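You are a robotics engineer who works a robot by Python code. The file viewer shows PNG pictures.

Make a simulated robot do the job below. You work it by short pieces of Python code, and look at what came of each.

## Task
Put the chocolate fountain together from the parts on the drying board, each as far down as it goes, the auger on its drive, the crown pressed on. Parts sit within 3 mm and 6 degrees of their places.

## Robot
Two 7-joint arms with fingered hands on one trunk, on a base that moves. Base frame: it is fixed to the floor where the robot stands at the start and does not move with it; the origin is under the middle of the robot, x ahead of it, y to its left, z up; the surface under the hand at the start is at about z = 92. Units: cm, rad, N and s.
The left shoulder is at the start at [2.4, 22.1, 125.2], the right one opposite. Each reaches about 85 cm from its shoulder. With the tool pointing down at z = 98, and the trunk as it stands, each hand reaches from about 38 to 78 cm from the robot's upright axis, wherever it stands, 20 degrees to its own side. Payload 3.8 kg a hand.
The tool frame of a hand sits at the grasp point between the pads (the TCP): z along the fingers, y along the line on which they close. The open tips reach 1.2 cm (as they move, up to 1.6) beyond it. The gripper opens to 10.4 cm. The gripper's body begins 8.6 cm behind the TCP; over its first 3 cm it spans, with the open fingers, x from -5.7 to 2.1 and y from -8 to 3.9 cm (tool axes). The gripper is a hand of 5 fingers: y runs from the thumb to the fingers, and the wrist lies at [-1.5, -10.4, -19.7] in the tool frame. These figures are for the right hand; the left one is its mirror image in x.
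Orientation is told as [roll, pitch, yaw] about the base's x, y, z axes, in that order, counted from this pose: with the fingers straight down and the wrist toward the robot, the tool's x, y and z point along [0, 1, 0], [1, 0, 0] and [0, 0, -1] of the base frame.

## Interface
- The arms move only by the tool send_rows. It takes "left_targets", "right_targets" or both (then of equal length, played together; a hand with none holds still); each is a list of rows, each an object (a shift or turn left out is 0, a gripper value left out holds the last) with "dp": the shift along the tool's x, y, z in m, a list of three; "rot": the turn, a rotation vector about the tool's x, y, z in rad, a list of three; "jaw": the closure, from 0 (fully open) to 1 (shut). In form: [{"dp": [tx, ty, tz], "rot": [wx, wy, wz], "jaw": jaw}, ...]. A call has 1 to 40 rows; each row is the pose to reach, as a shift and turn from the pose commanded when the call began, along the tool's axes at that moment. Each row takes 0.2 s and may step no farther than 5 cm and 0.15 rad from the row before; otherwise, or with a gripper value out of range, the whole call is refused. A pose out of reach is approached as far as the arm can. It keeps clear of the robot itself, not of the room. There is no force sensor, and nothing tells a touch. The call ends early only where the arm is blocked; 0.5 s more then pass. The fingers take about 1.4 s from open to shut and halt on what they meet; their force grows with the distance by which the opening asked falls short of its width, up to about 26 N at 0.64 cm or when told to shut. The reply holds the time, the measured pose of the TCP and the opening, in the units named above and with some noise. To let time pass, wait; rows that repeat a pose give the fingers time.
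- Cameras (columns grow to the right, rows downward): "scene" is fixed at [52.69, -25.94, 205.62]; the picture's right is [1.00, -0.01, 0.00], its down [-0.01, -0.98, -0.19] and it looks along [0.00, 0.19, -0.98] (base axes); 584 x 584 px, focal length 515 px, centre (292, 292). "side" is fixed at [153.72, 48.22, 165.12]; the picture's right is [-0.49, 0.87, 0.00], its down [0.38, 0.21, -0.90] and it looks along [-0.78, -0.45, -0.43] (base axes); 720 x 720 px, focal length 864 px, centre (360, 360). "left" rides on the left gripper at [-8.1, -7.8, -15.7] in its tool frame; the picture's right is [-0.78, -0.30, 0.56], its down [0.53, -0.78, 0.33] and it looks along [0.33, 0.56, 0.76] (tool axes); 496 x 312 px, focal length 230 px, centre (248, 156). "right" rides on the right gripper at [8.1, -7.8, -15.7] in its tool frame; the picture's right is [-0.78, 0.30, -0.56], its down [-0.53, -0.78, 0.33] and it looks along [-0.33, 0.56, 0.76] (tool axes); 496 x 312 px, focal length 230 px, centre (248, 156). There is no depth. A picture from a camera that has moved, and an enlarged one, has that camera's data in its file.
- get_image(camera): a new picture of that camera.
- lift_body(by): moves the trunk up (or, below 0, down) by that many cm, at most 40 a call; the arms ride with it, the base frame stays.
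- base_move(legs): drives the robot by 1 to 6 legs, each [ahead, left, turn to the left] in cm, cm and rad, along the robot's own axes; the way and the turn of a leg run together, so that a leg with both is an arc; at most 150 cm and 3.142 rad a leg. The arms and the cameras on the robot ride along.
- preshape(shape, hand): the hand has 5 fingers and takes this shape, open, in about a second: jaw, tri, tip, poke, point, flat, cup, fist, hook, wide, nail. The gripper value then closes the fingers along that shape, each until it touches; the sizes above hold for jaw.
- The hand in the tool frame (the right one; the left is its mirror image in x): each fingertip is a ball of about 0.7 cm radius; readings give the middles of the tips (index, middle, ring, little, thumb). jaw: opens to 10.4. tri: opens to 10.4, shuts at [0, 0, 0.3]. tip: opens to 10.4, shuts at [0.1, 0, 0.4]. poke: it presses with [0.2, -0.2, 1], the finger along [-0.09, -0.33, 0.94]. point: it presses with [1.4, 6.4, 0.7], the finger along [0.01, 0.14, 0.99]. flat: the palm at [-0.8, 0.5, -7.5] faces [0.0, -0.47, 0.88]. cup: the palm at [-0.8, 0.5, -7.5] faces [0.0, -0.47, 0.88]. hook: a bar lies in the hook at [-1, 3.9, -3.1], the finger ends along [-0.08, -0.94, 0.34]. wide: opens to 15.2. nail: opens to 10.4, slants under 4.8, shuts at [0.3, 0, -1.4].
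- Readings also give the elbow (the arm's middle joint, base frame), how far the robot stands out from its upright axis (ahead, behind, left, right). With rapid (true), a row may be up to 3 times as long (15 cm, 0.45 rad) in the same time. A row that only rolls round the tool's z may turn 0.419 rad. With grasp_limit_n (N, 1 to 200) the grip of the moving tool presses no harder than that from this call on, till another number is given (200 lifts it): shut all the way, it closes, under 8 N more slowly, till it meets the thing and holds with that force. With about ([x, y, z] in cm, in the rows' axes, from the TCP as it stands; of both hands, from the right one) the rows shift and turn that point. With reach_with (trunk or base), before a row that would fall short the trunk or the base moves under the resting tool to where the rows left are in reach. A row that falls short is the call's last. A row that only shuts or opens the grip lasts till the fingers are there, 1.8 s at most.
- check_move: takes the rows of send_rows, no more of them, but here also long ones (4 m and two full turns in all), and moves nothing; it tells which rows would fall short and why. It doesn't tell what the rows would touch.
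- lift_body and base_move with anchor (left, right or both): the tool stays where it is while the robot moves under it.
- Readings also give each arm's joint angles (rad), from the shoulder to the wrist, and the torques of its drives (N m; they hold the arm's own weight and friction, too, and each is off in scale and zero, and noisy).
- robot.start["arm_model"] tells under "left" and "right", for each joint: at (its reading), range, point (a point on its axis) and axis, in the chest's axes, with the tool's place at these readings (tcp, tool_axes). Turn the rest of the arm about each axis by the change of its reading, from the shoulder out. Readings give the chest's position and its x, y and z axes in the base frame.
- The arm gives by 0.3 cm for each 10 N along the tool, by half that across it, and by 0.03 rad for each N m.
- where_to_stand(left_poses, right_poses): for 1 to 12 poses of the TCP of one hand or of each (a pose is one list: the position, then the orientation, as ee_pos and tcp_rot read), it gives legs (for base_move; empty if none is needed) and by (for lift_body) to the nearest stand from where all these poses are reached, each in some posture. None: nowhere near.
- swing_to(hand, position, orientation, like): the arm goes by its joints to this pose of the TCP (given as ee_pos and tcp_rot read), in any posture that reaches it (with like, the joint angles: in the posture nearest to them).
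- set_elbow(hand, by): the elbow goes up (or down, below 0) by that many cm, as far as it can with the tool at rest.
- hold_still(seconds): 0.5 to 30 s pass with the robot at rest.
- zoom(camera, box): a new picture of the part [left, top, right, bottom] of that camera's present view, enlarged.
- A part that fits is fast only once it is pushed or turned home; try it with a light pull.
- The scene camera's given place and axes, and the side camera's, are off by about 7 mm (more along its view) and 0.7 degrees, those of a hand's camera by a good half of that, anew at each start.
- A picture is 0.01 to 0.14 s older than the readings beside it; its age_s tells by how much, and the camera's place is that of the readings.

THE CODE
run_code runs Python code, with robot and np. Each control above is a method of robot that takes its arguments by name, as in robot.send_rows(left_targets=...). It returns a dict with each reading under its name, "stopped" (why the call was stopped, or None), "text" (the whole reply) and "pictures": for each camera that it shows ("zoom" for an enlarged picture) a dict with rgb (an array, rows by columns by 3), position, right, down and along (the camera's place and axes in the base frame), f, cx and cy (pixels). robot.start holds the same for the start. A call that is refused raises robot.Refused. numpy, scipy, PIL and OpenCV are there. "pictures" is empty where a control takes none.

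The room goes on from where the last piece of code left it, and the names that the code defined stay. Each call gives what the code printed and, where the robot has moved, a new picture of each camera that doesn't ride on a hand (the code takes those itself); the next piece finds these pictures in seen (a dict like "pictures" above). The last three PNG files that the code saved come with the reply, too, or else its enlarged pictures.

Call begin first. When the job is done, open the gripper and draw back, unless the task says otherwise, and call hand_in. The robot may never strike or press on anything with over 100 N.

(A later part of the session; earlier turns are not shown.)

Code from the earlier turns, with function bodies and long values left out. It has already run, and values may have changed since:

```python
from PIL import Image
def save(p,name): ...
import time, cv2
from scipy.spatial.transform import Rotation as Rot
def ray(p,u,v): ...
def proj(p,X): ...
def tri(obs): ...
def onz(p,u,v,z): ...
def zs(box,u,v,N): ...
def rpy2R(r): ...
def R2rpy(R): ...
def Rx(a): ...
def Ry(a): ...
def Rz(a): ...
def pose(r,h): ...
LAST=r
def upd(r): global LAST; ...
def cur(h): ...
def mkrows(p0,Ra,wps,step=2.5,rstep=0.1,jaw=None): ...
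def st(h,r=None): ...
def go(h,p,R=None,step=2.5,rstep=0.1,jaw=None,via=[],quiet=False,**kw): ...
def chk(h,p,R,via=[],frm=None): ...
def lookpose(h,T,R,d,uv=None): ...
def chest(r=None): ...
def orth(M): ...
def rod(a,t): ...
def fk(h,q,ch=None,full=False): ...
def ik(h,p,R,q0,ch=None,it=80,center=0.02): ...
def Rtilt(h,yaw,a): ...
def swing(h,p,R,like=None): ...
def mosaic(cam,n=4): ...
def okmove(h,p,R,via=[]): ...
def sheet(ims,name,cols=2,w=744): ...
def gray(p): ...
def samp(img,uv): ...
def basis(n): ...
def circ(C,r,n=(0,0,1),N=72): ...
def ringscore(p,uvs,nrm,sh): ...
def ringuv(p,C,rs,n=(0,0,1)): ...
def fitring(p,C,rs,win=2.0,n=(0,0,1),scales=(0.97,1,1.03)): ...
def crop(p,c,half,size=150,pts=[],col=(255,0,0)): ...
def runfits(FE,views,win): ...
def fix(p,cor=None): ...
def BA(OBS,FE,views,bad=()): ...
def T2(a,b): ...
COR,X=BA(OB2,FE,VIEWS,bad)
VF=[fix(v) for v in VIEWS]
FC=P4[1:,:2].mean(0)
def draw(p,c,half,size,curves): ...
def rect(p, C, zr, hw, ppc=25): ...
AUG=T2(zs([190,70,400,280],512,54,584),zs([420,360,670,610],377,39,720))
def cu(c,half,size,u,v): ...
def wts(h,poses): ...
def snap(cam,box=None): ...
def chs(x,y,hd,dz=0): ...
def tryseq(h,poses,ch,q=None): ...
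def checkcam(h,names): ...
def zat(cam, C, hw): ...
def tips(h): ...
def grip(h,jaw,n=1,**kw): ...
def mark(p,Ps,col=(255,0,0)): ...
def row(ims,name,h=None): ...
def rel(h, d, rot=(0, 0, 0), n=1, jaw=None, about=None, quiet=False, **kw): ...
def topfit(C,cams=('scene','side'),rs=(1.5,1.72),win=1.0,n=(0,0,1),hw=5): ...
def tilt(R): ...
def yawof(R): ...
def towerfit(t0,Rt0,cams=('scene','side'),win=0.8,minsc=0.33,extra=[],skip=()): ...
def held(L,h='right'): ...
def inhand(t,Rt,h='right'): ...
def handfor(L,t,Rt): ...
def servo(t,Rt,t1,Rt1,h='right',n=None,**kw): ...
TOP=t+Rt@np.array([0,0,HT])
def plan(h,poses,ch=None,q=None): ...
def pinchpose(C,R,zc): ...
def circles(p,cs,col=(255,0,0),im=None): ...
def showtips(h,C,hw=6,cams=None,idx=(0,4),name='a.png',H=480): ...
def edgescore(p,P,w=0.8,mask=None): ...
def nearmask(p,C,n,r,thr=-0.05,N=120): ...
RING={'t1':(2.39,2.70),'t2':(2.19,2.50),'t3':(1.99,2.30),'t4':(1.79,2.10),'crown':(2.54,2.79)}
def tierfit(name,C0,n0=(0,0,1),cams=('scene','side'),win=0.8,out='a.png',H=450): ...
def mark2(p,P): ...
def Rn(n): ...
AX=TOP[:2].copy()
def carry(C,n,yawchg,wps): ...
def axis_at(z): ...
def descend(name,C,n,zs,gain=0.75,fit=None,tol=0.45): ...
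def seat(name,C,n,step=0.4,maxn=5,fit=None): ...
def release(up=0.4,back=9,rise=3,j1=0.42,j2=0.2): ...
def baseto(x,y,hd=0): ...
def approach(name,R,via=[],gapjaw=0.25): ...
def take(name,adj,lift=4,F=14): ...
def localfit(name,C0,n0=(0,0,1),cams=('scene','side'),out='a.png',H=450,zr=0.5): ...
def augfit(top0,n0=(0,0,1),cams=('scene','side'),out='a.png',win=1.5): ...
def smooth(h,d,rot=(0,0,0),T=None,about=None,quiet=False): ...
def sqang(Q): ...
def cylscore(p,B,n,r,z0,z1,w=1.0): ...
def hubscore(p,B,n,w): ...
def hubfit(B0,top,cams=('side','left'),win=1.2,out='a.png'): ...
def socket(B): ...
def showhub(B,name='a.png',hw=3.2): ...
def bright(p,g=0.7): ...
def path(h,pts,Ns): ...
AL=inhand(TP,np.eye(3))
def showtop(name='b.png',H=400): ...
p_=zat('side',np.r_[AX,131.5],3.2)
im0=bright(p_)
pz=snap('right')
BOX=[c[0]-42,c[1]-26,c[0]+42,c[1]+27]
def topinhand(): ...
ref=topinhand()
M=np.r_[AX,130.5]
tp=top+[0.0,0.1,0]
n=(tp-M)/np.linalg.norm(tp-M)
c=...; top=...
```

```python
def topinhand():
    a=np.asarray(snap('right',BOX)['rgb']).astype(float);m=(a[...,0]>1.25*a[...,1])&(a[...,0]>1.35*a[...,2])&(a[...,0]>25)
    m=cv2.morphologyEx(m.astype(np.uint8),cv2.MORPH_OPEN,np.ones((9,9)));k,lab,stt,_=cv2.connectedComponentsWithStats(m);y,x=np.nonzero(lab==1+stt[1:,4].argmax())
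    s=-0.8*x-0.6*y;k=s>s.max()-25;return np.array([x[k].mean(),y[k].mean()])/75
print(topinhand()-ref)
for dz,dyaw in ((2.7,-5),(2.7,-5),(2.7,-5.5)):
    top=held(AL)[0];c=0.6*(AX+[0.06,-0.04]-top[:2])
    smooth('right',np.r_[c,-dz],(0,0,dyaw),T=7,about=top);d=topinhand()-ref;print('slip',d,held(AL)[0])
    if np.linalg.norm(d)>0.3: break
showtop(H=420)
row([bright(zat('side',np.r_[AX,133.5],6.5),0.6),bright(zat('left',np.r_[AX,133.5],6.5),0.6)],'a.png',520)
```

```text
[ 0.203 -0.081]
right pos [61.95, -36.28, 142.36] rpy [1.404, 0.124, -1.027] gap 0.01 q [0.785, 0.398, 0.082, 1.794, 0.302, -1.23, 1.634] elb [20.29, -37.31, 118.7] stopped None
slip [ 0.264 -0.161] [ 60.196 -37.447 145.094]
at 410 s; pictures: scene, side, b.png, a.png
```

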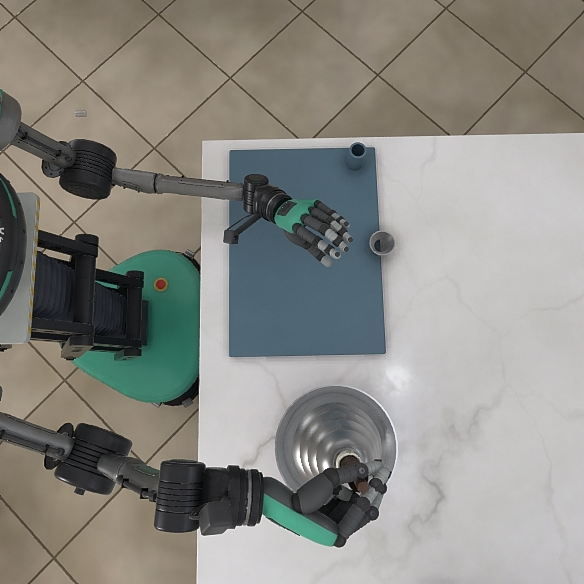

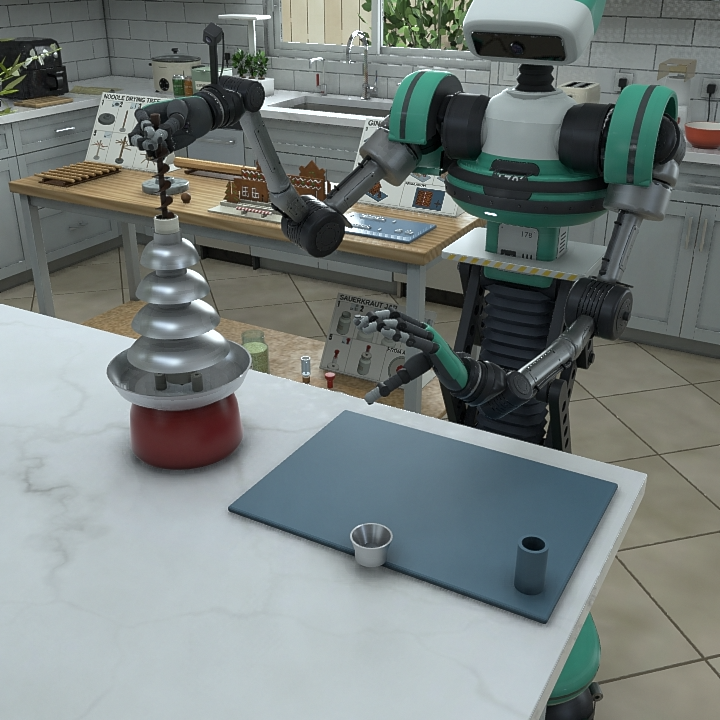

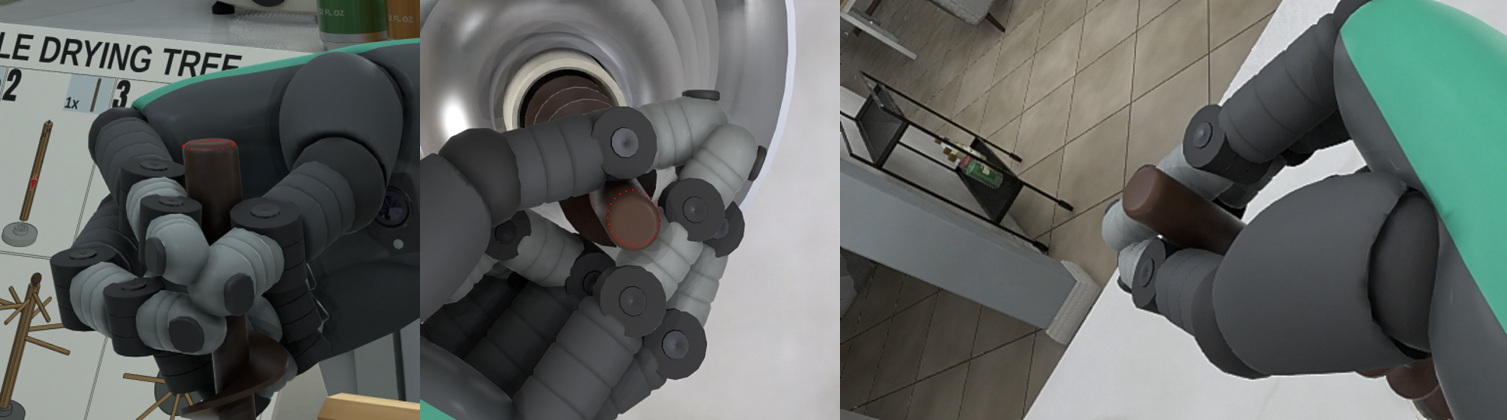

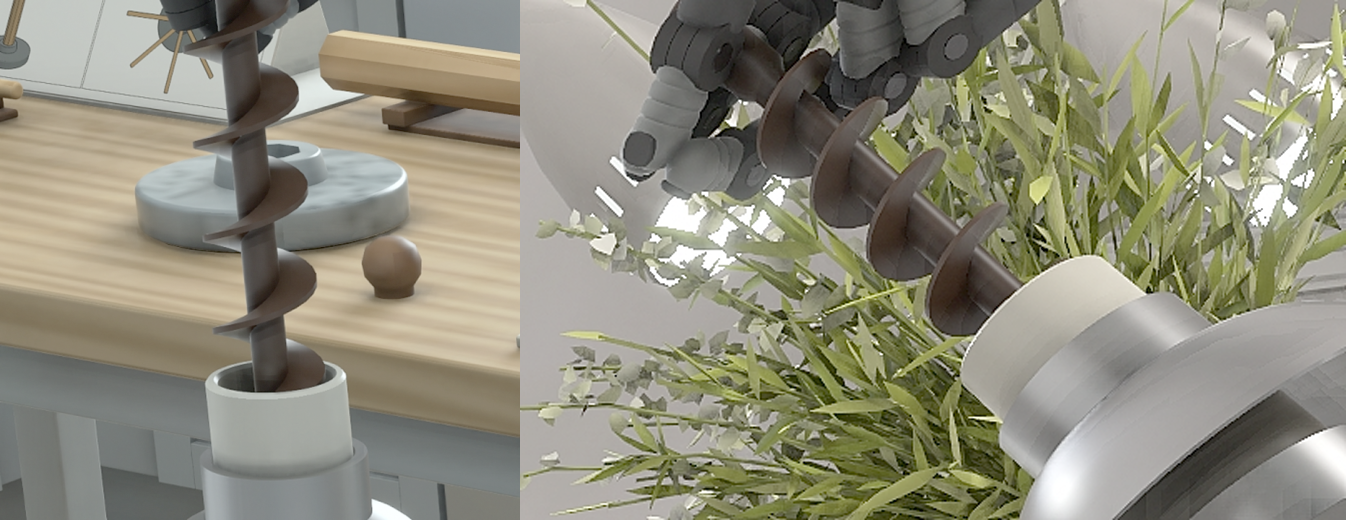

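```python
for dz,dyaw in ((3.3,-5),(3.3,-5.5)):
    top=held(AL)[0];c=0.4*(AX+[0.1,-0.04]-top[:2])
    smooth('right',np.r_[c,-dz],(0,0,dyaw),T=8,about=top);d=topinhand()-ref;print('slip',d,held(AL)[0])
    if np.linalg.norm(d)>0.7: break
showtop(H=400)
row([bright(zat('side',np.r_[AX,132.5],6),0.6),bright(zat('left',np.r_[AX,132.5],6),0.6)],'a.png',520)
```

```text
right pos [61.98, -36.48, 138.8] rpy [1.404, 0.123, -1.113] gap 0.01 q [0.689, 0.358, 0.075, 1.845, 0.162, -1.189, 1.709] elb [19.04, -36.21, 116.58] stopped None
slip [ 0.25  -0.145] [ 60.131 -37.489 141.534]
right pos [62.31, -36.54, 135.71] rpy [1.413, 0.122, -1.207] gap 0.01 q [0.609, 0.318, 0.045, 1.868, -0.003, -1.141, 1.813] elb [17.66, -34.6, 114.39] stopped None
slip [ 0.232 -0.168] [ 60.35  -37.375 138.426]
at 414 s; pictures: scene, side, b.png, a.png
```

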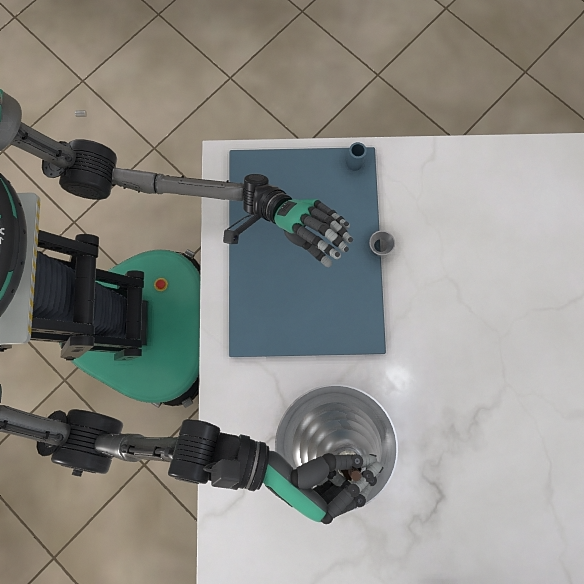

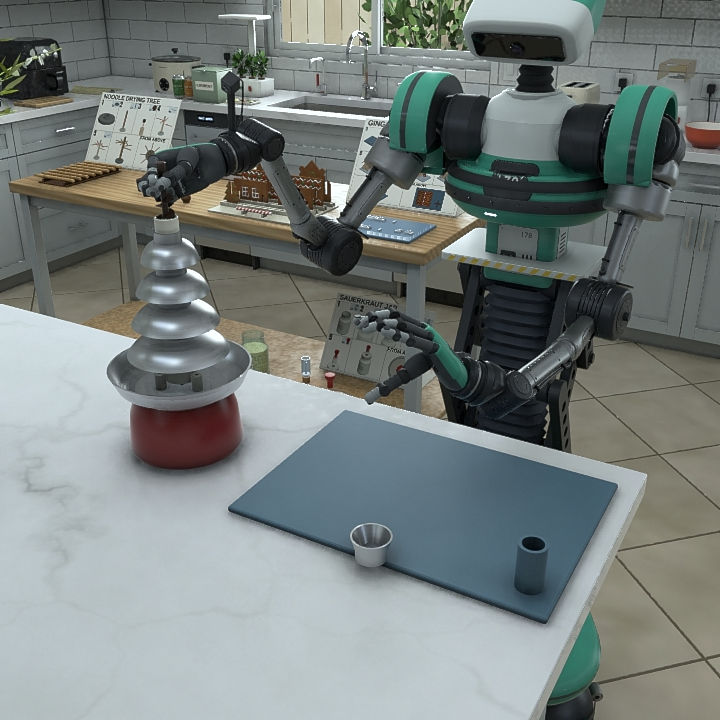

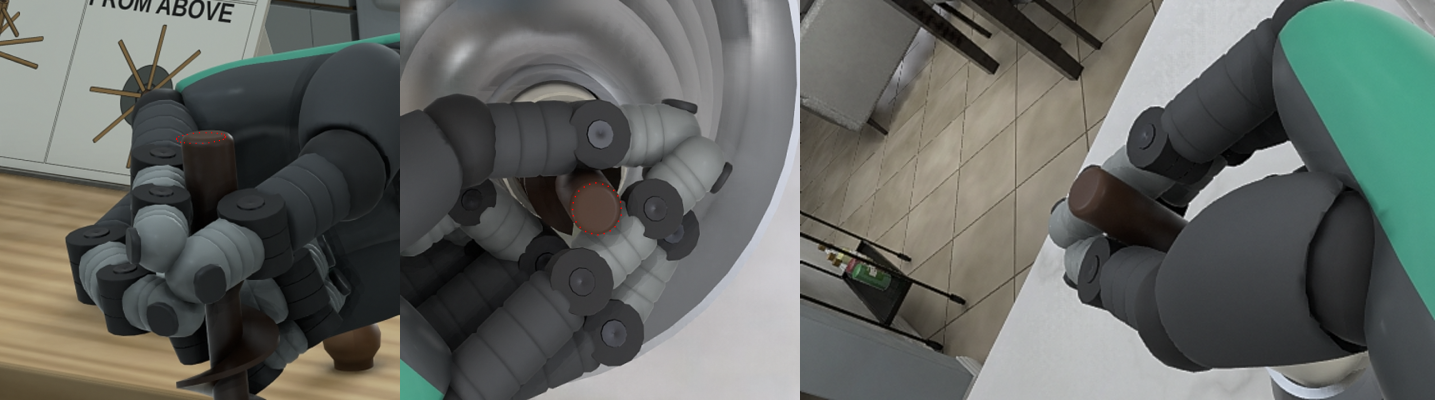

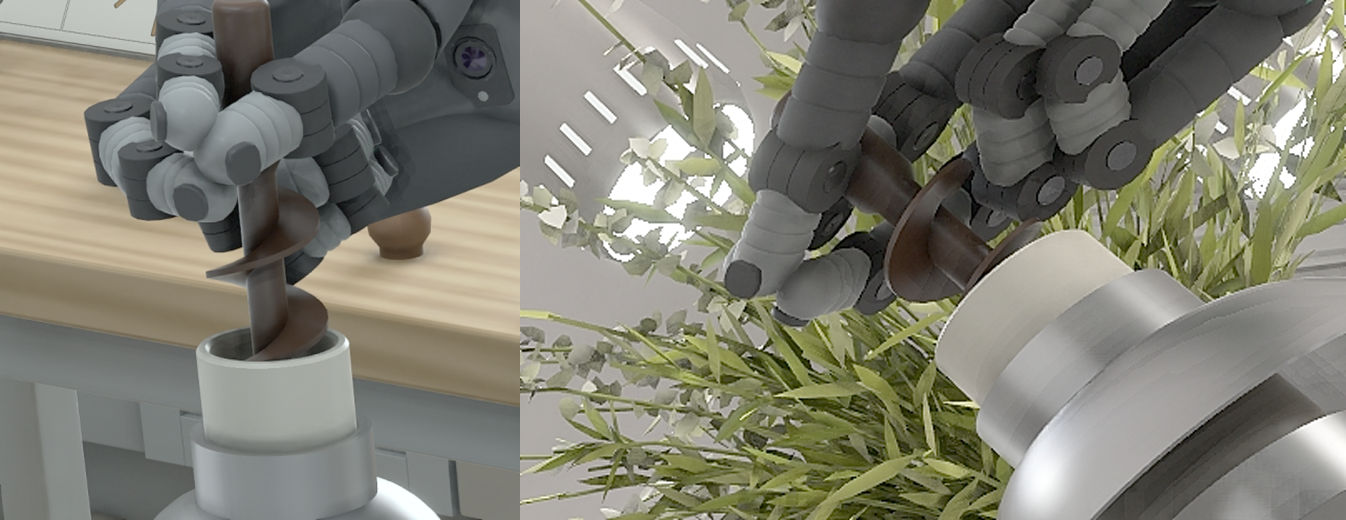

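```python
path('right',[[-0.05,0,-1.6]],[5])
im0=bright(zat('side',np.r_[AX,132.5],6),0.6)
p,R=cur('right');ap=R[:,2].copy();ap[2]=0;ap/=np.linalg.norm(ap)
rows=[{'dp':(R.T@(-s*ap)/100).tolist(),'rot':[0,0,0],'jaw':j} for s,j in [(0.05,0.93),(0.1,0.91),(0.15,0.89),(0.25,0.87),(0.35,0.85),(0.45,0.82),(0.55,0.79),(0.65,0.75),(0.7,0.7),(0.7,0.7)]]
upd(robot.send_rows(right_targets=rows));st('right');print(LAST['right_fingertips']);upd(robot.hold_still(seconds=1))
row([im0,bright(zat('side',np.r_[AX,132.5],6),0.6),bright(zat('scene',np.r_[AX,132.5],6),0.6)],'a.png',520)
```

```text
right pos [62.29, -36.37, 134.12] rpy [1.413, 0.122, -1.207] gap 0.01 q [0.569, 0.311, 0.052, 1.869, -0.012, -1.107, 1.817] elb [16.68, -34.32, 114.02] stopped None
right pos [61.36, -36.79, 134.18] rpy [1.413, 0.121, -1.207] gap 3.13 q [0.55, 0.316, 0.066, 1.897, 0.0, -1.115, 1.81] elb [15.98, -35.06, 113.67] stopped None
[[0.85, 2.23, 0.42], [-0.83, 2.29, 0.44], [-2.51, -0.7, -5.51], [-3.6, -0.8, -6.28], [-0.15, -2.38, 0.25]]
at 420 s; pictures: scene, side, a.png
```

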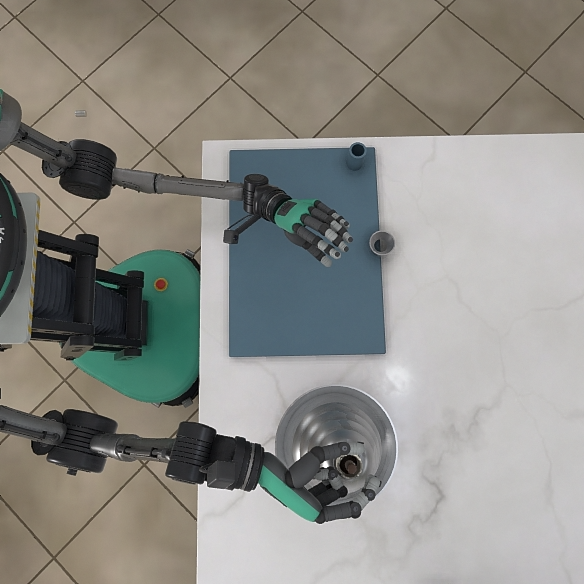

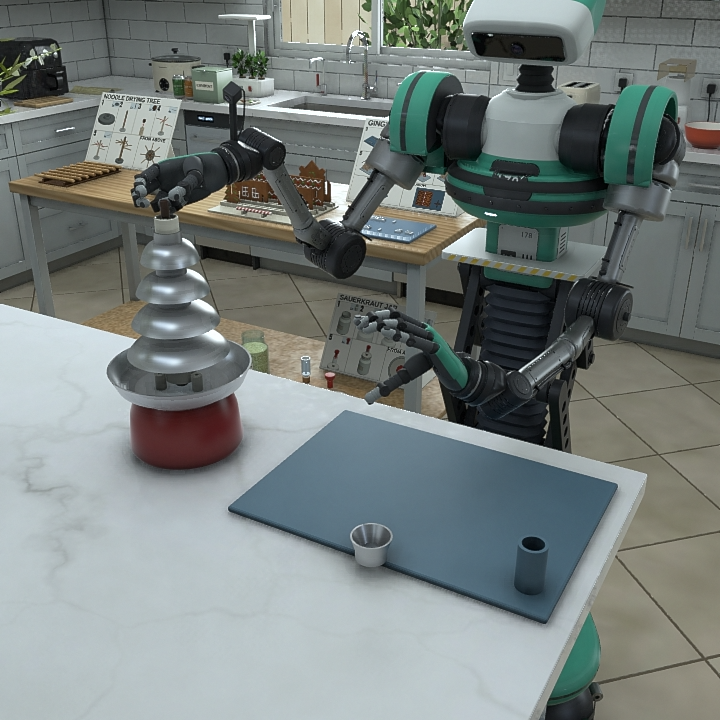

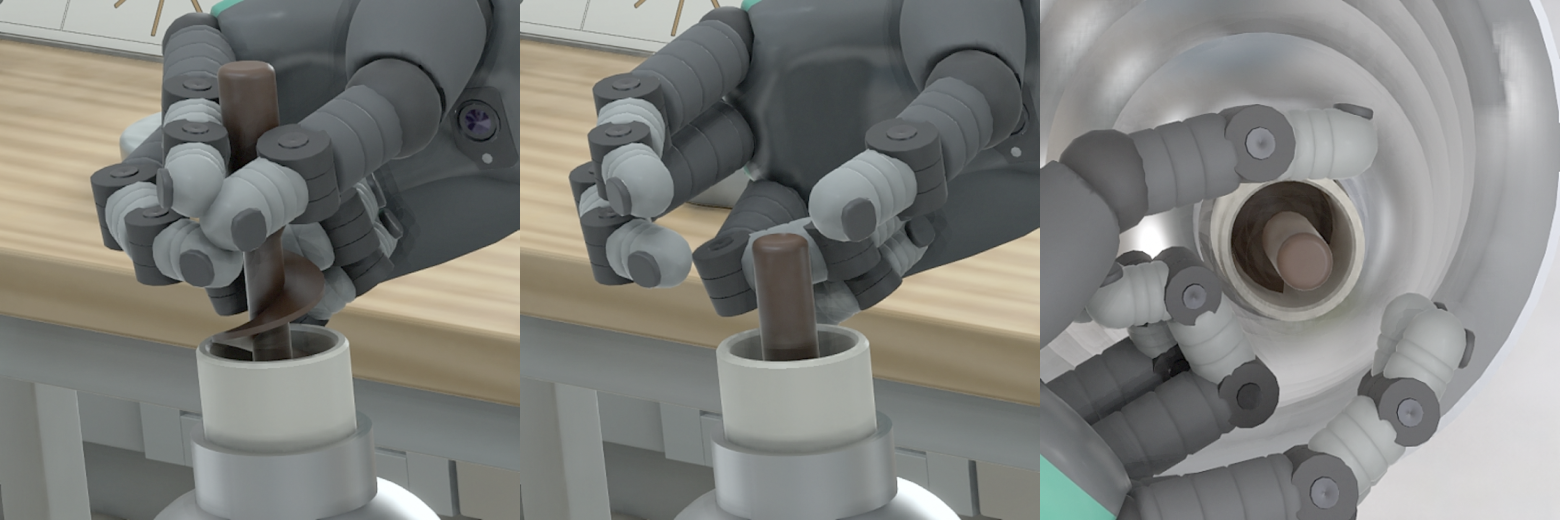

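```python
rel('right',-7*ap+[0,0,3],n=6,jaw=0.3)
A=augfit(np.r_[AX,133.05],win=0.5,out='a.png');print('auger top',A)
print('tower top',topfit(TOP,win=0.3)[0])
pc=zat('scene',np.r_[AX,131],2.6)
G=np.stack(np.meshgrid(np.linspace(-2,2,480),np.linspace(2,-2,480)),-1)
def planview(p,C,z,g=0.5):
    uv=(proj(p,np.concatenate([G+C[:2],np.full((480,480,1),z)],-1))-0.5).astype(np.float32);im=cv2.remap(np.asarray(p['rgb']),uv[...,0],uv[...,1],cv2.INTER_CUBIC);return (255*(im/255.)**g).astype(np.uint8)
row([planview(pc,AX,129.0),planview(VF[12],AUG[0],119.05),rect(zat('side',np.r_[AX,105],6.5),FC,(101.5,106.5),4.5,96)],'b.png',480)
```

```text
right pos [54.92, -39.36, 137.17] rpy [1.413, 0.121, -1.205] gap 7.17 q [0.471, 0.386, 0.197, 2.117, 0.136, -1.276, 1.756] elb [14.16, -37.16, 112.94] stopped None
auger top (array([ 60.074, -37.353, 132.97 ]), array([0.011, 0.011]))
tower top (array([ 60.094, -37.296, 130.532]), array([0.053, 0.053]))
at 421 s; pictures: scene, side, a.png, b.png
```

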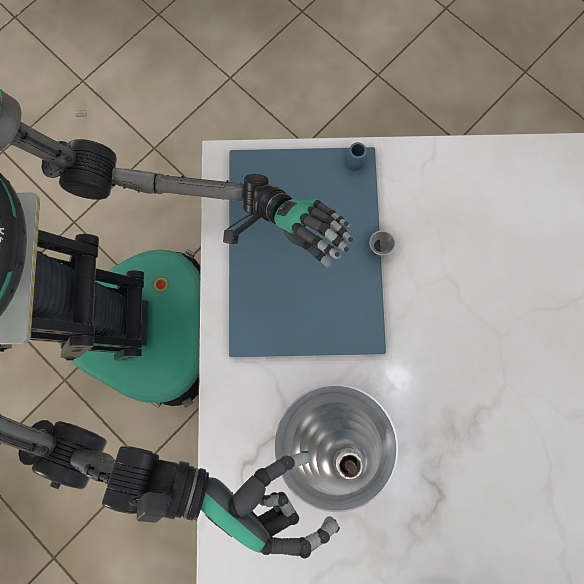

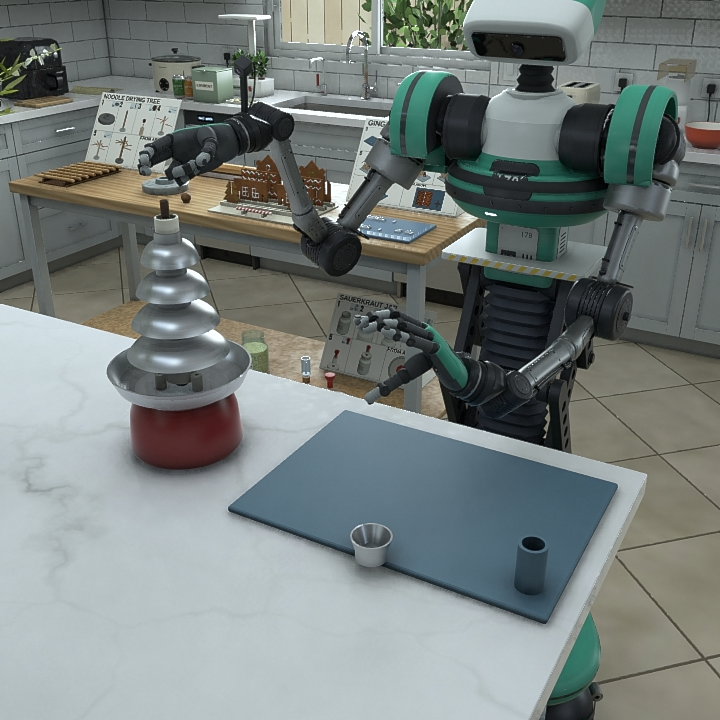

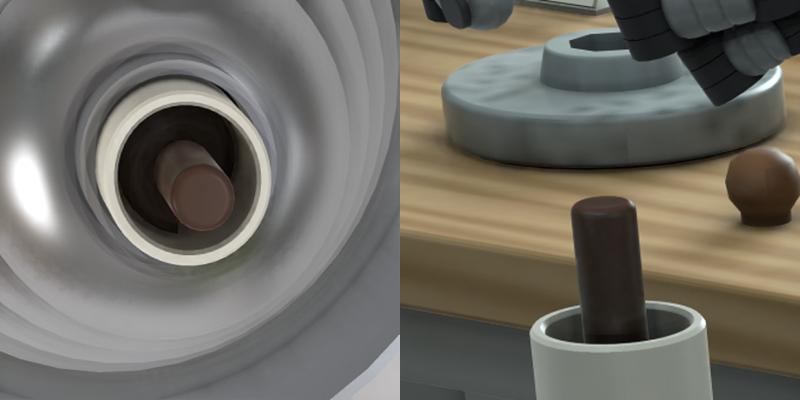

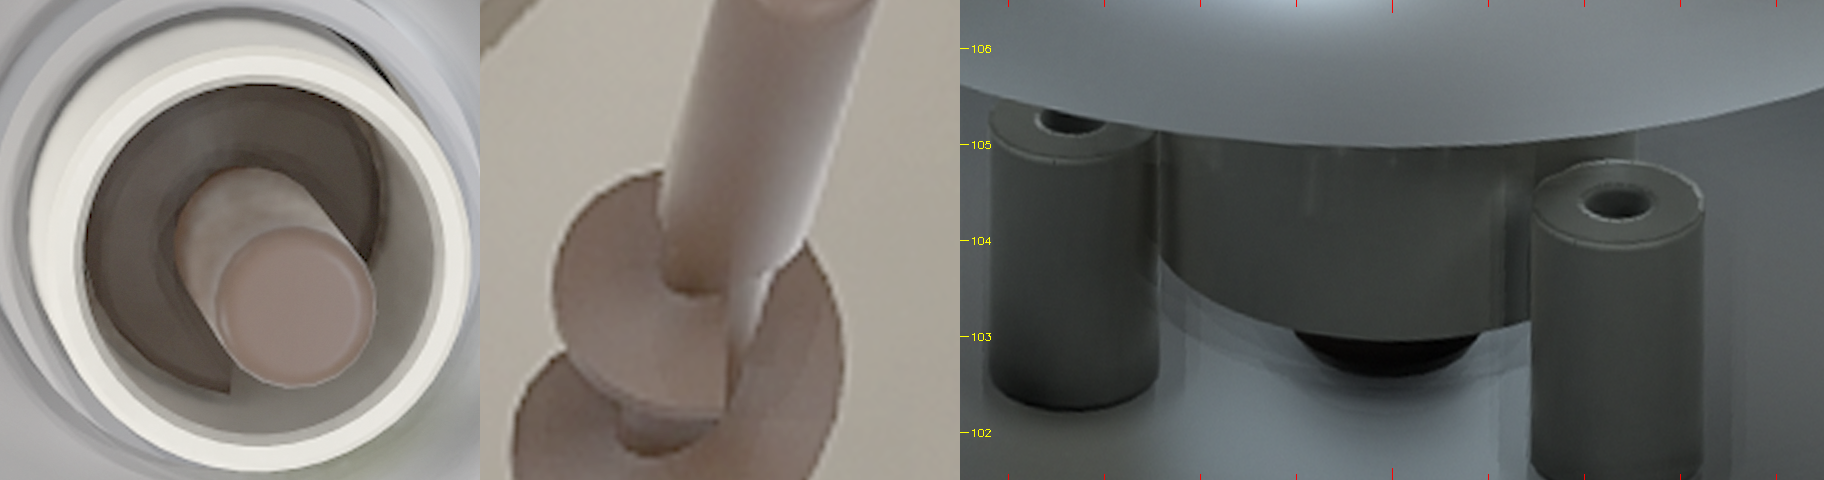

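```python
v=[(np.array([52,18,122.]),rpy2R((-0.1,-0.8,-0.8)))];pL,RL=np.array([40,36,134.]),rpy2R((-0.4,-0.25,-0.5))
if okmove('left',pL,RL,via=v): go('left',pL,RL,via=v,step=2.5,rstep=0.1)
RC=Rtilt('right',-38,45)
go('right',[50,-32,143],Rtilt('right',-45,55))
upd(robot.preshape(shape='tip',hand='right'))
go('right',[54,-18,138],RC,jaw=0.2)
r=upd(robot.lift_body(by=-12));st('right');st('left');print(r['chest position'],r['trunk travel left (down, up)'])
baseto(-1,10)
X['crown']=topfit(X['crown'],rs=RING['crown'],win=0.3)[0][0];print(X['crown'])
plan('right',[(X['crown']+[0,0,6],RC),(X['crown']-[0,0,2.5],RC)])
Image.fromarray(np.hstack([rect(zat('side',X['crown']-[0,0,2],4),X['crown'],(91,99),4,60),rect(VF[3],X['crown'],(91,99),4,60),cv2.resize(bright(zat('scene',X['crown']-[0,0,1],3.5)),(480,480))])).save('a.png')
```

```text
left pos [40.1, 35.96, 134.12] rpy [-0.399, -0.252, -0.496] gap 10.38 q [0.506, 1.728, -0.265, 1.606, 2.485, -1.189, -0.478] elb [-0.0, 47.66, 140.44] stopped None
  err [ 0.1  -0.04  0.12] 0.0048
right pos [50.07, -32.01, 142.85] rpy [0.96, -0.003, -0.788] gap 7.18 q [0.86, 0.597, 0.068, 2.054, 0.641, -1.763, 1.377] elb [19.49, -41.83, 122.11] stopped None
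  err [ 0.07 -0.01 -0.15] 0.004
right pos [53.91, -17.91, 138.01] rpy [0.784, 0.0, -0.661] gap 9.0 q [1.012, 0.424, -0.337, 1.932, 0.492, -1.77, 1.445] elb [23.61, -36.78, 123.6] stopped None
  err [-0.09  0.09  0.01] 0.0026
right pos [53.91, -17.85, 126.14] rpy [0.784, 0.001, -0.659] gap 8.33 q [1.009, 0.211, -0.182, 1.984, 0.295, -1.899, 1.267] elb [26.17, -31.11, 108.94] stopped None
left pos [39.94, 36.05, 122.26] rpy [-0.397, -0.252, -0.499] gap 10.38 q [0.887, 1.735, -0.543, 1.651, 2.464, -1.218, -0.45] elb [0.01, 47.97, 127.36] stopped None
[-3.08, -3.45, 123.52] [-30.7, 15.0]
base [-0.69, 10.44, 0.003] None
[72.181  3.924 96.505]
   [ 72.2   3.9 102.5] e 0.0 mg 0.58 q [ 0.96  0.18 -0.6   1.2   0.2  -1.01  1.49] elbow [ 26. -15. 107.] wrist [ 55.  -1. 115.] [ 59.  -1. 112.]
   [72.2  3.9 94. ] e 0.0 mg 0.60 q [ 0.91  0.2  -0.72  1.07  0.17 -0.8   1.61] elbow [ 25. -16. 106.] wrist [ 55.  -1. 107.] [ 59.  -1. 104.]
at 435 s; pictures: scene, side, a.png
```

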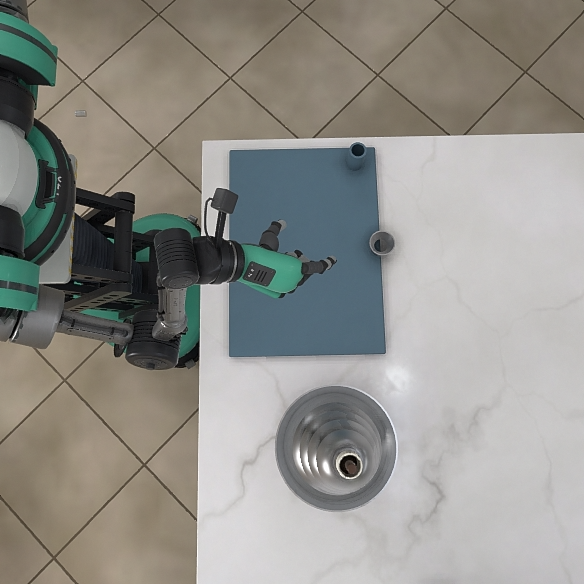

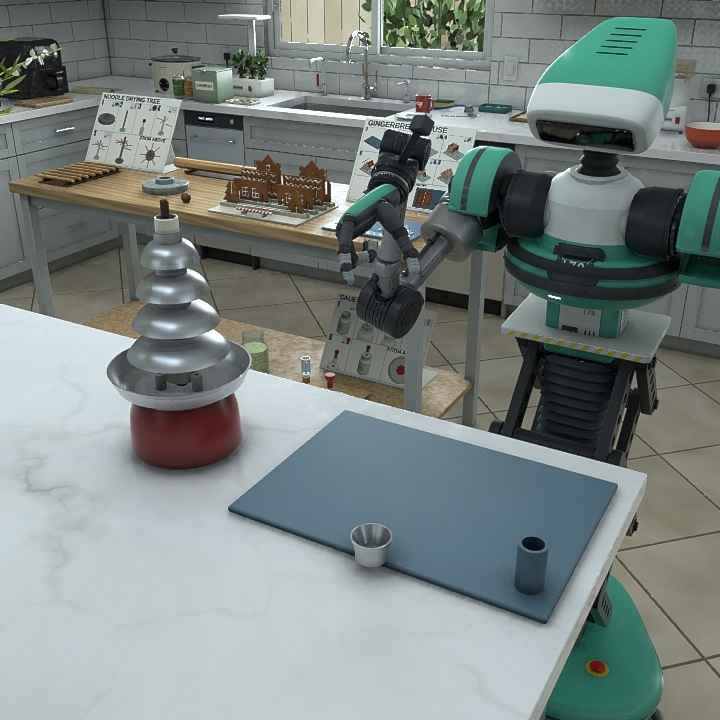

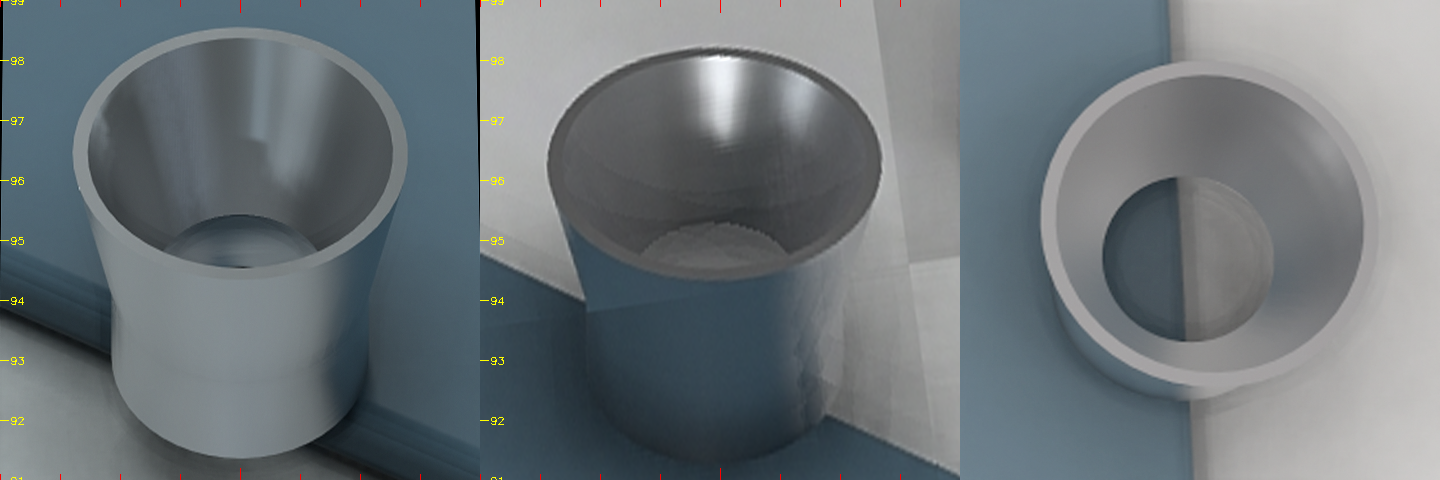

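```python
upd(robot.preshape(shape='tri',hand='right'))
RC=Rtilt('right',5,0);CR=X['crown'].copy()
plan('right',[(CR+[0,0,8],RC),(CR-[0,0,0.6],RC)])
for st_ in [(-1,0,0,12),(-3,-5,0,12)]:
    for yaw in (-10,10,30): plan('right',[(np.r_[AX,138],Rtilt('right',yaw,0)),(np.r_[AX,132],Rtilt('right',yaw,0))],ch=chs(*st_),q=np.array([1.3,.9,-.7,1.4,1.2,-1.6,.6]))
v=[(np.array([64,0,112.]),Rtilt('right',-10,20))]
print(chk('right',CR-[0,0,0.6],RC,via=v+[(CR+[0,0,8],RC)])['text'][:300])
```

```text
[ 72.2   3.9 104.5] e 0.0 mg 0.38 q [ 1.47 -0.02 -0.85  0.49  0.65 -1.12  0.33] elbow [ 31.  -9. 121.] wrist [ 62.   2. 124.] [ 65.   2. 120.]
   [72.2  3.9 95.9] e 0.0 mg 0.33 q [ 1.4  -0.05 -1.    0.36  0.75 -0.93  0.34] elbow [ 30.  -8. 118.] wrist [ 62.   2. 116.] [ 65.   2. 111.]
   [ 60.1 -37.3 138. ] e 0.0 mg 0.47 q [ 1.74  0.87 -1.11  1.2   1.15 -1.53  0.41] elbow [ 22. -43. 141.] wrist [ 50. -37. 158.] [ 53. -38. 153.]
   [ 60.1 -37.3 132. ] e 0.0 mg 0.61 q [ 1.69  0.97 -1.24  1.33  1.2  -1.39  0.49] elbow [ 20. -45. 139.] wrist [ 50. -37. 152.] [ 53. -38. 147.]
   [ 60.1 -37.3 138. ] e 0.0 mg 0.51 q [ 1.71  0.86 -1.02  1.09  1.31 -1.5   0.  ] elbow [ 22. -43. 141.] wrist [ 50. -41. 158.] [ 53. -40. 153.]
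   [ 60.1 -37.3 132. ] e 0.0 mg 0.65 q [ 1.63  0.96 -1.13  1.23  1.38 -1.35  0.05] elbow [ 20. -45. 139.] wrist [ 50. -41. 152.] [ 53. -40. 147.]
   [ 60.1 -37.3 138. ] e 0.0 mg 0.46 q [ 1.74  0.79 -0.98  0.88  1.47 -1.55 -0.44] elbow [ 23. -41. 141.] wrist [ 52. -44. 158.] [ 55. -42. 153.]
   [ 60.1 -37.3 132. ] e 0.0 mg 0.60 q [ 1.63  0.9  -1.08  1.03  1.57 -1.41 -0.41] elbow [ 22. -43. 139.] wrist [ 52. -44. 152.] [ 55. -42. 147.]
   [ 60.1 -37.3 138. ] e 0.0 mg 0.48 q [ 1.76  0.75 -1.14  1.16  1.12 -1.53  0.49] elbow [ 22. -45. 142.] wrist [ 50. -37. 158.] [ 53. -38. 153.]
   [ 60.1 -37.3 132. ] e 0.0 mg 0.61 q [ 1.72  0.85 -1.28  1.28  1.17 -1.4   0.57] elbow [ 21. -47. 140.] wrist [ 50. -37. 152.] [ 53. -38. 147.]
   [ 60.1 -37.3 138. ] e 0.0 mg 0.52 q [ 1.72  0.75 -1.04  1.07  1.27 -1.48  0.08] elbow [ 22. -45. 141.] wrist [ 50. -41. 158.] [ 53. -40. 153.]
   [ 60.1 -37.3 132. ] e 0.0 mg 0.66 q [ 1.65  0.85 -1.16  1.2   1.33 -1.35  0.14] elbow [ 21. -47. 139.] wrist [ 50. -41. 152.] [ 53. -40. 147.]
   [ 60.1 -37.3 138. ] e 0.0 mg 0.49 q [ 1.74  0.69 -0.99  0.86  1.43 -1.52 -0.36] elbow [ 23. -44. 142.] wrist [ 52. -44. 158.] [ 55. -42. 153.]
   [ 60.1 -37.3 132. ] e 0.0 mg 0.62 q [ 1.64  0.8  -1.09  1.02  1.52 -1.39 -0.32] elbow [ 22. -46. 139.] wrist [ 52. -44. 152.] [ 55. -42. 147.]
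every row is in reach
right fingertips at the last pose, as now bent (base frame): [[77.8, 5.4, 95.7], [77.4, 3.6, 95.6], [71.6, 1.5, 101.5], [71.6, 0.4, 102.2], [66.2, 3.5, 95.8]]
at 436 s; pictures: scene, side
```

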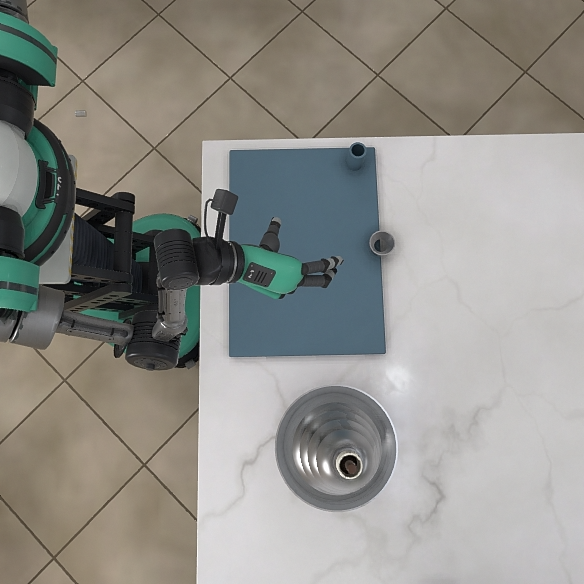

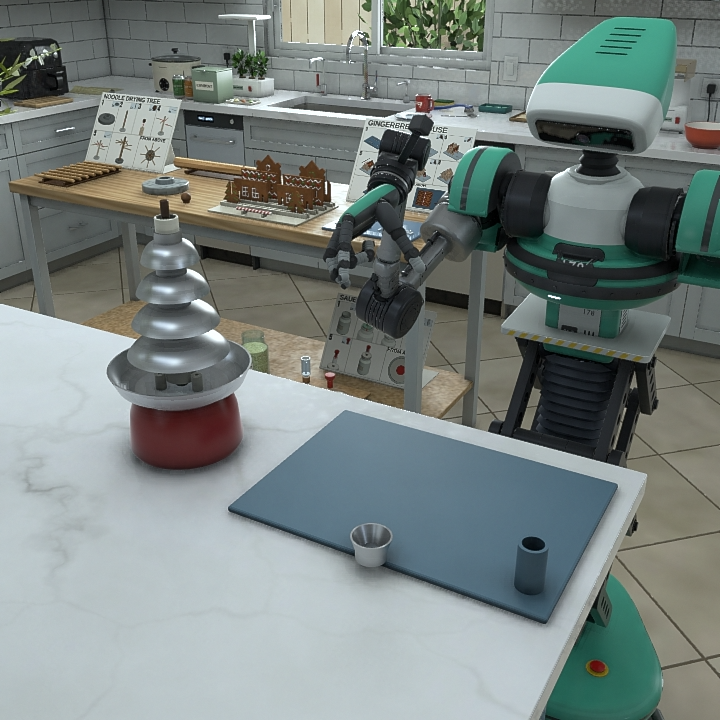

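```python
baseto(3.5,17)
RC=Rtilt('right',3,0)
v=[(np.array([65,2,112.]),Rtilt('right',-10,20))]
assert okmove('right',CR-[0,0,0.6],RC,via=v+[(CR+[0,0,6],RC)])
go('right',CR+[0,0,6],RC,via=v,jaw=0.2)
go('right',CR+[0,0,1.5],RC,step=1.2);go('right',CR-[0,0,0.6],RC,step=0.5)
grip('right',0.35,2)
T=tips('right');print(T[[0,1,4]]-CR);showtips('right',CR-[0,0,0.8],hw=5.5,H=460,idx=(0,1,4))
```

```text
base [3.11, 16.79, 0.006] None
right pos [72.31, 3.94, 102.51] rpy [-0.002, -0.001, 0.052] gap 8.34 q [1.14, 0.18, -0.555, 1.061, 0.4, -1.361, 0.337] elb [33.09, -9.18, 111.72] stopped None
  err [0.129 0.016 0.005] 0.0023
right pos [72.3, 4.14, 98.25] rpy [-0.001, -0.001, 0.052] gap 8.34 q [1.066, 0.182, -0.565, 1.058, 0.379, -1.286, 0.347] elb [31.81, -9.18, 109.85] stopped None
  err [0.119 0.216 0.245] 0.0015
right pos [72.09, 3.7, 95.72] rpy [0.005, 0.002, 0.051] gap 8.34 q [1.028, 0.185, -0.564, 1.042, 0.375, -1.234, 0.344] elb [31.36, -9.17, 108.98] stopped None
  err [-0.091 -0.224 -0.185] 0.0056
gap 6.83 tips [[0.92, 4.1, 0.43], [-0.96, 4.07, 0.43], [-2.54, -0.69, -5.5], [-3.65, -0.82, -6.09], [0.01, -4.17, 0.35]] None
[[ 4.037  0.936 -1.18 ]
 [ 4.103 -0.943 -1.189]
 [-4.176 -0.395 -1.104]]
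at 445 s; pictures: scene, side, a.png
```

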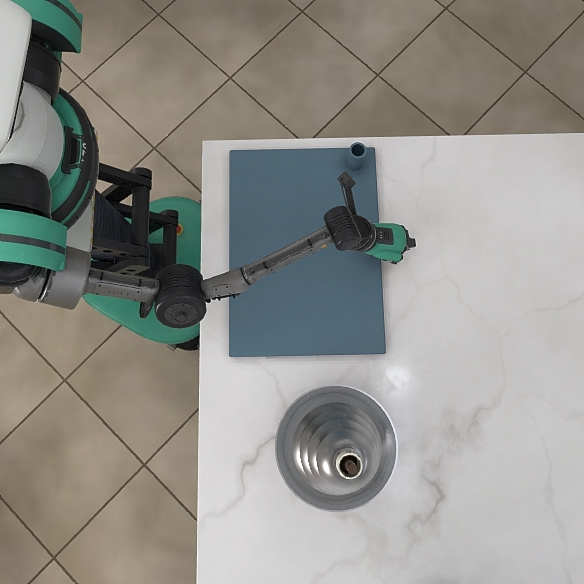

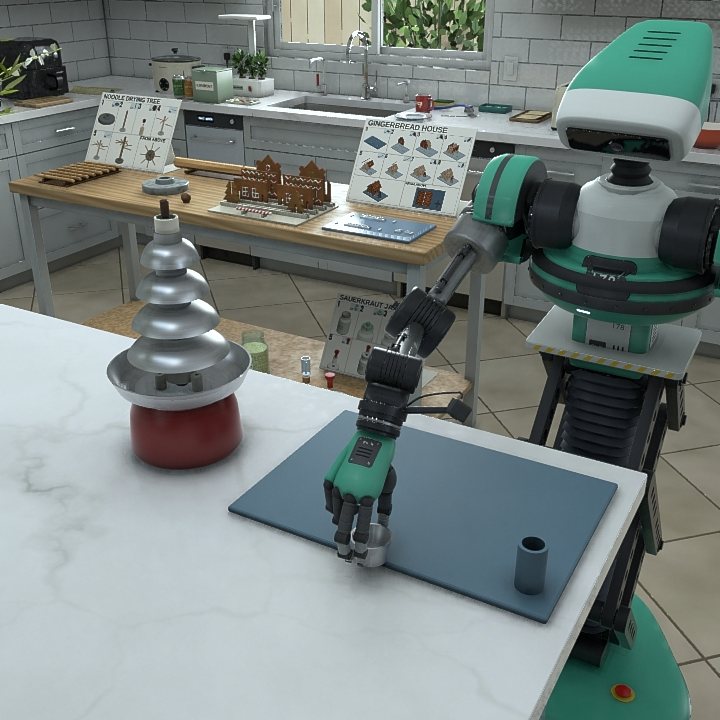

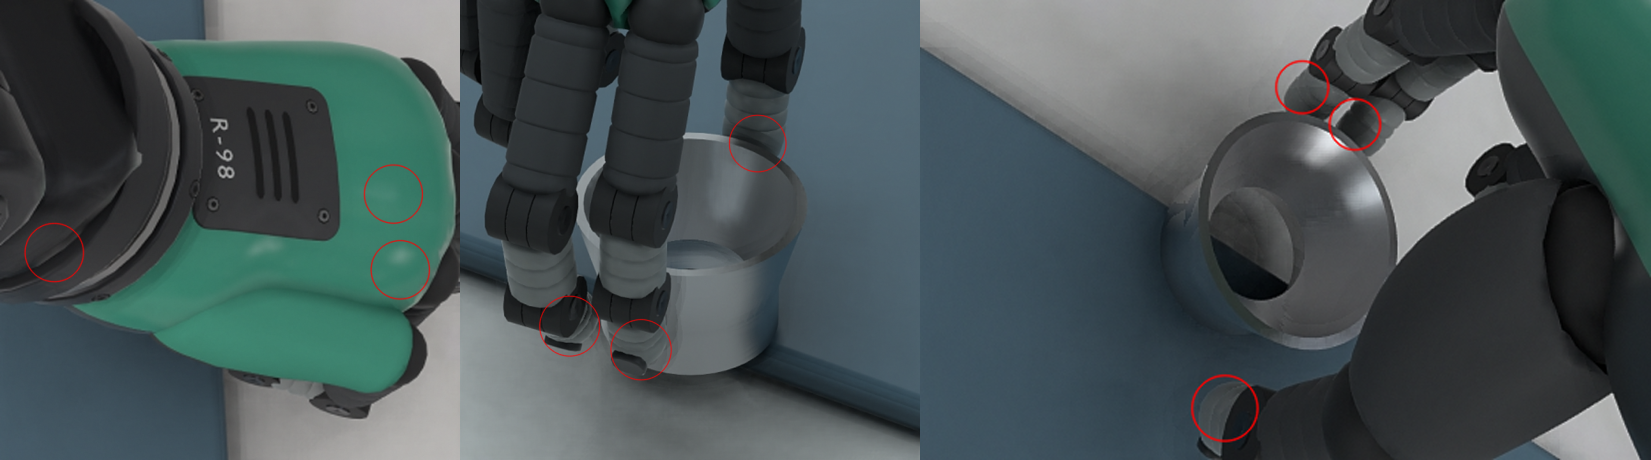

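```python
def crownhand(C0,n0=(0,0,1),win=0.6):
    p=zat('right',C0,4.5);o=fitring(p,C0,RING['crown'],win,n0,scales=(1,));return p,o
p,o=crownhand(CR);Cr=onz(p,*o['uv'],CR[2]);print('crown by hand camera',Cr,inhand(Cr,np.eye(3))[0],o['rs'])
rel('right',[-0.05,0.2,0.1],n=2)
p,o=crownhand(CR);Cr=onz(p,*o['uv'],CR[2]);print('crown by hand camera',Cr,inhand(Cr,np.eye(3))[0])
grip('right',0.42,2);grip('right',1.0,4,grasp_limit_n=7);grip('right',1.0,2,grasp_limit_n=14)
CL=inhand(CR,np.eye(3));showtips('right',CR-[0,0,0.8],hw=5.5,H=400,idx=(0,1,4),cams=('side','right'),name='a.png')
rel('right',[0,0,3],n=5);upd(robot.hold_still(seconds=1));print(LAST['right_fingertips'],LAST['right_finger_gap'])
showtips('right',held(CL)[0]-[0,0,0.8],hw=5.5,H=400,idx=(0,1,4),cams=('side','right'),name='b.png')
```

```text
crown by hand camera [72.164  3.877 96.505] [ 0.151  0.002 -0.754] [np.float64(2.5185157425253877), np.float64(2.7625670749752245)]
right pos [72.05, 3.93, 95.77] rpy [0.005, 0.0, 0.051] gap 6.83 q [1.026, 0.185, -0.565, 1.052, 0.374, -1.241, 0.349] elb [31.58, -9.0, 108.93] stopped None
crown by hand camera [72.16   3.968 96.505] [ 0.036  0.112 -0.734]
gap 6.06 tips [[0.96, 3.78, 0.42], [-0.94, 3.75, 0.39], [-2.54, -0.69, -5.5], [-3.66, -0.74, -6.31], [0.03, -3.78, 0.33]] None
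gap 4.3 tips [[0.84, 2.9, 0.47], [-0.92, 2.78, 0.39], [-2.45, -0.69, -6.25], [-3.58, -0.75, -6.86], [-0.05, -3.14, 0.26]] None
gap 4.22 tips [[0.95, 2.81, 0.44], [-0.88, 2.73, 0.33], [-2.44, -0.49, -6.52], [-3.66, -0.51, -7.08], [0.05, -3.01, 0.32]] None
right pos [72.07, 4.04, 98.73] rpy [0.006, 0.001, 0.053] gap 4.21 q [1.066, 0.183, -0.553, 1.072, 0.38, -1.3, 0.346] elb [31.92, -9.13, 109.9] stopped None
[[0.95, 2.81, 0.44], [-0.88, 2.73, 0.33], [-2.44, -0.49, -6.52], [-3.74, -0.57, -7.0], [0.05, -3.01, 0.32]] 4.21
at 452 s; pictures: scene, side, a.png, b.png
```

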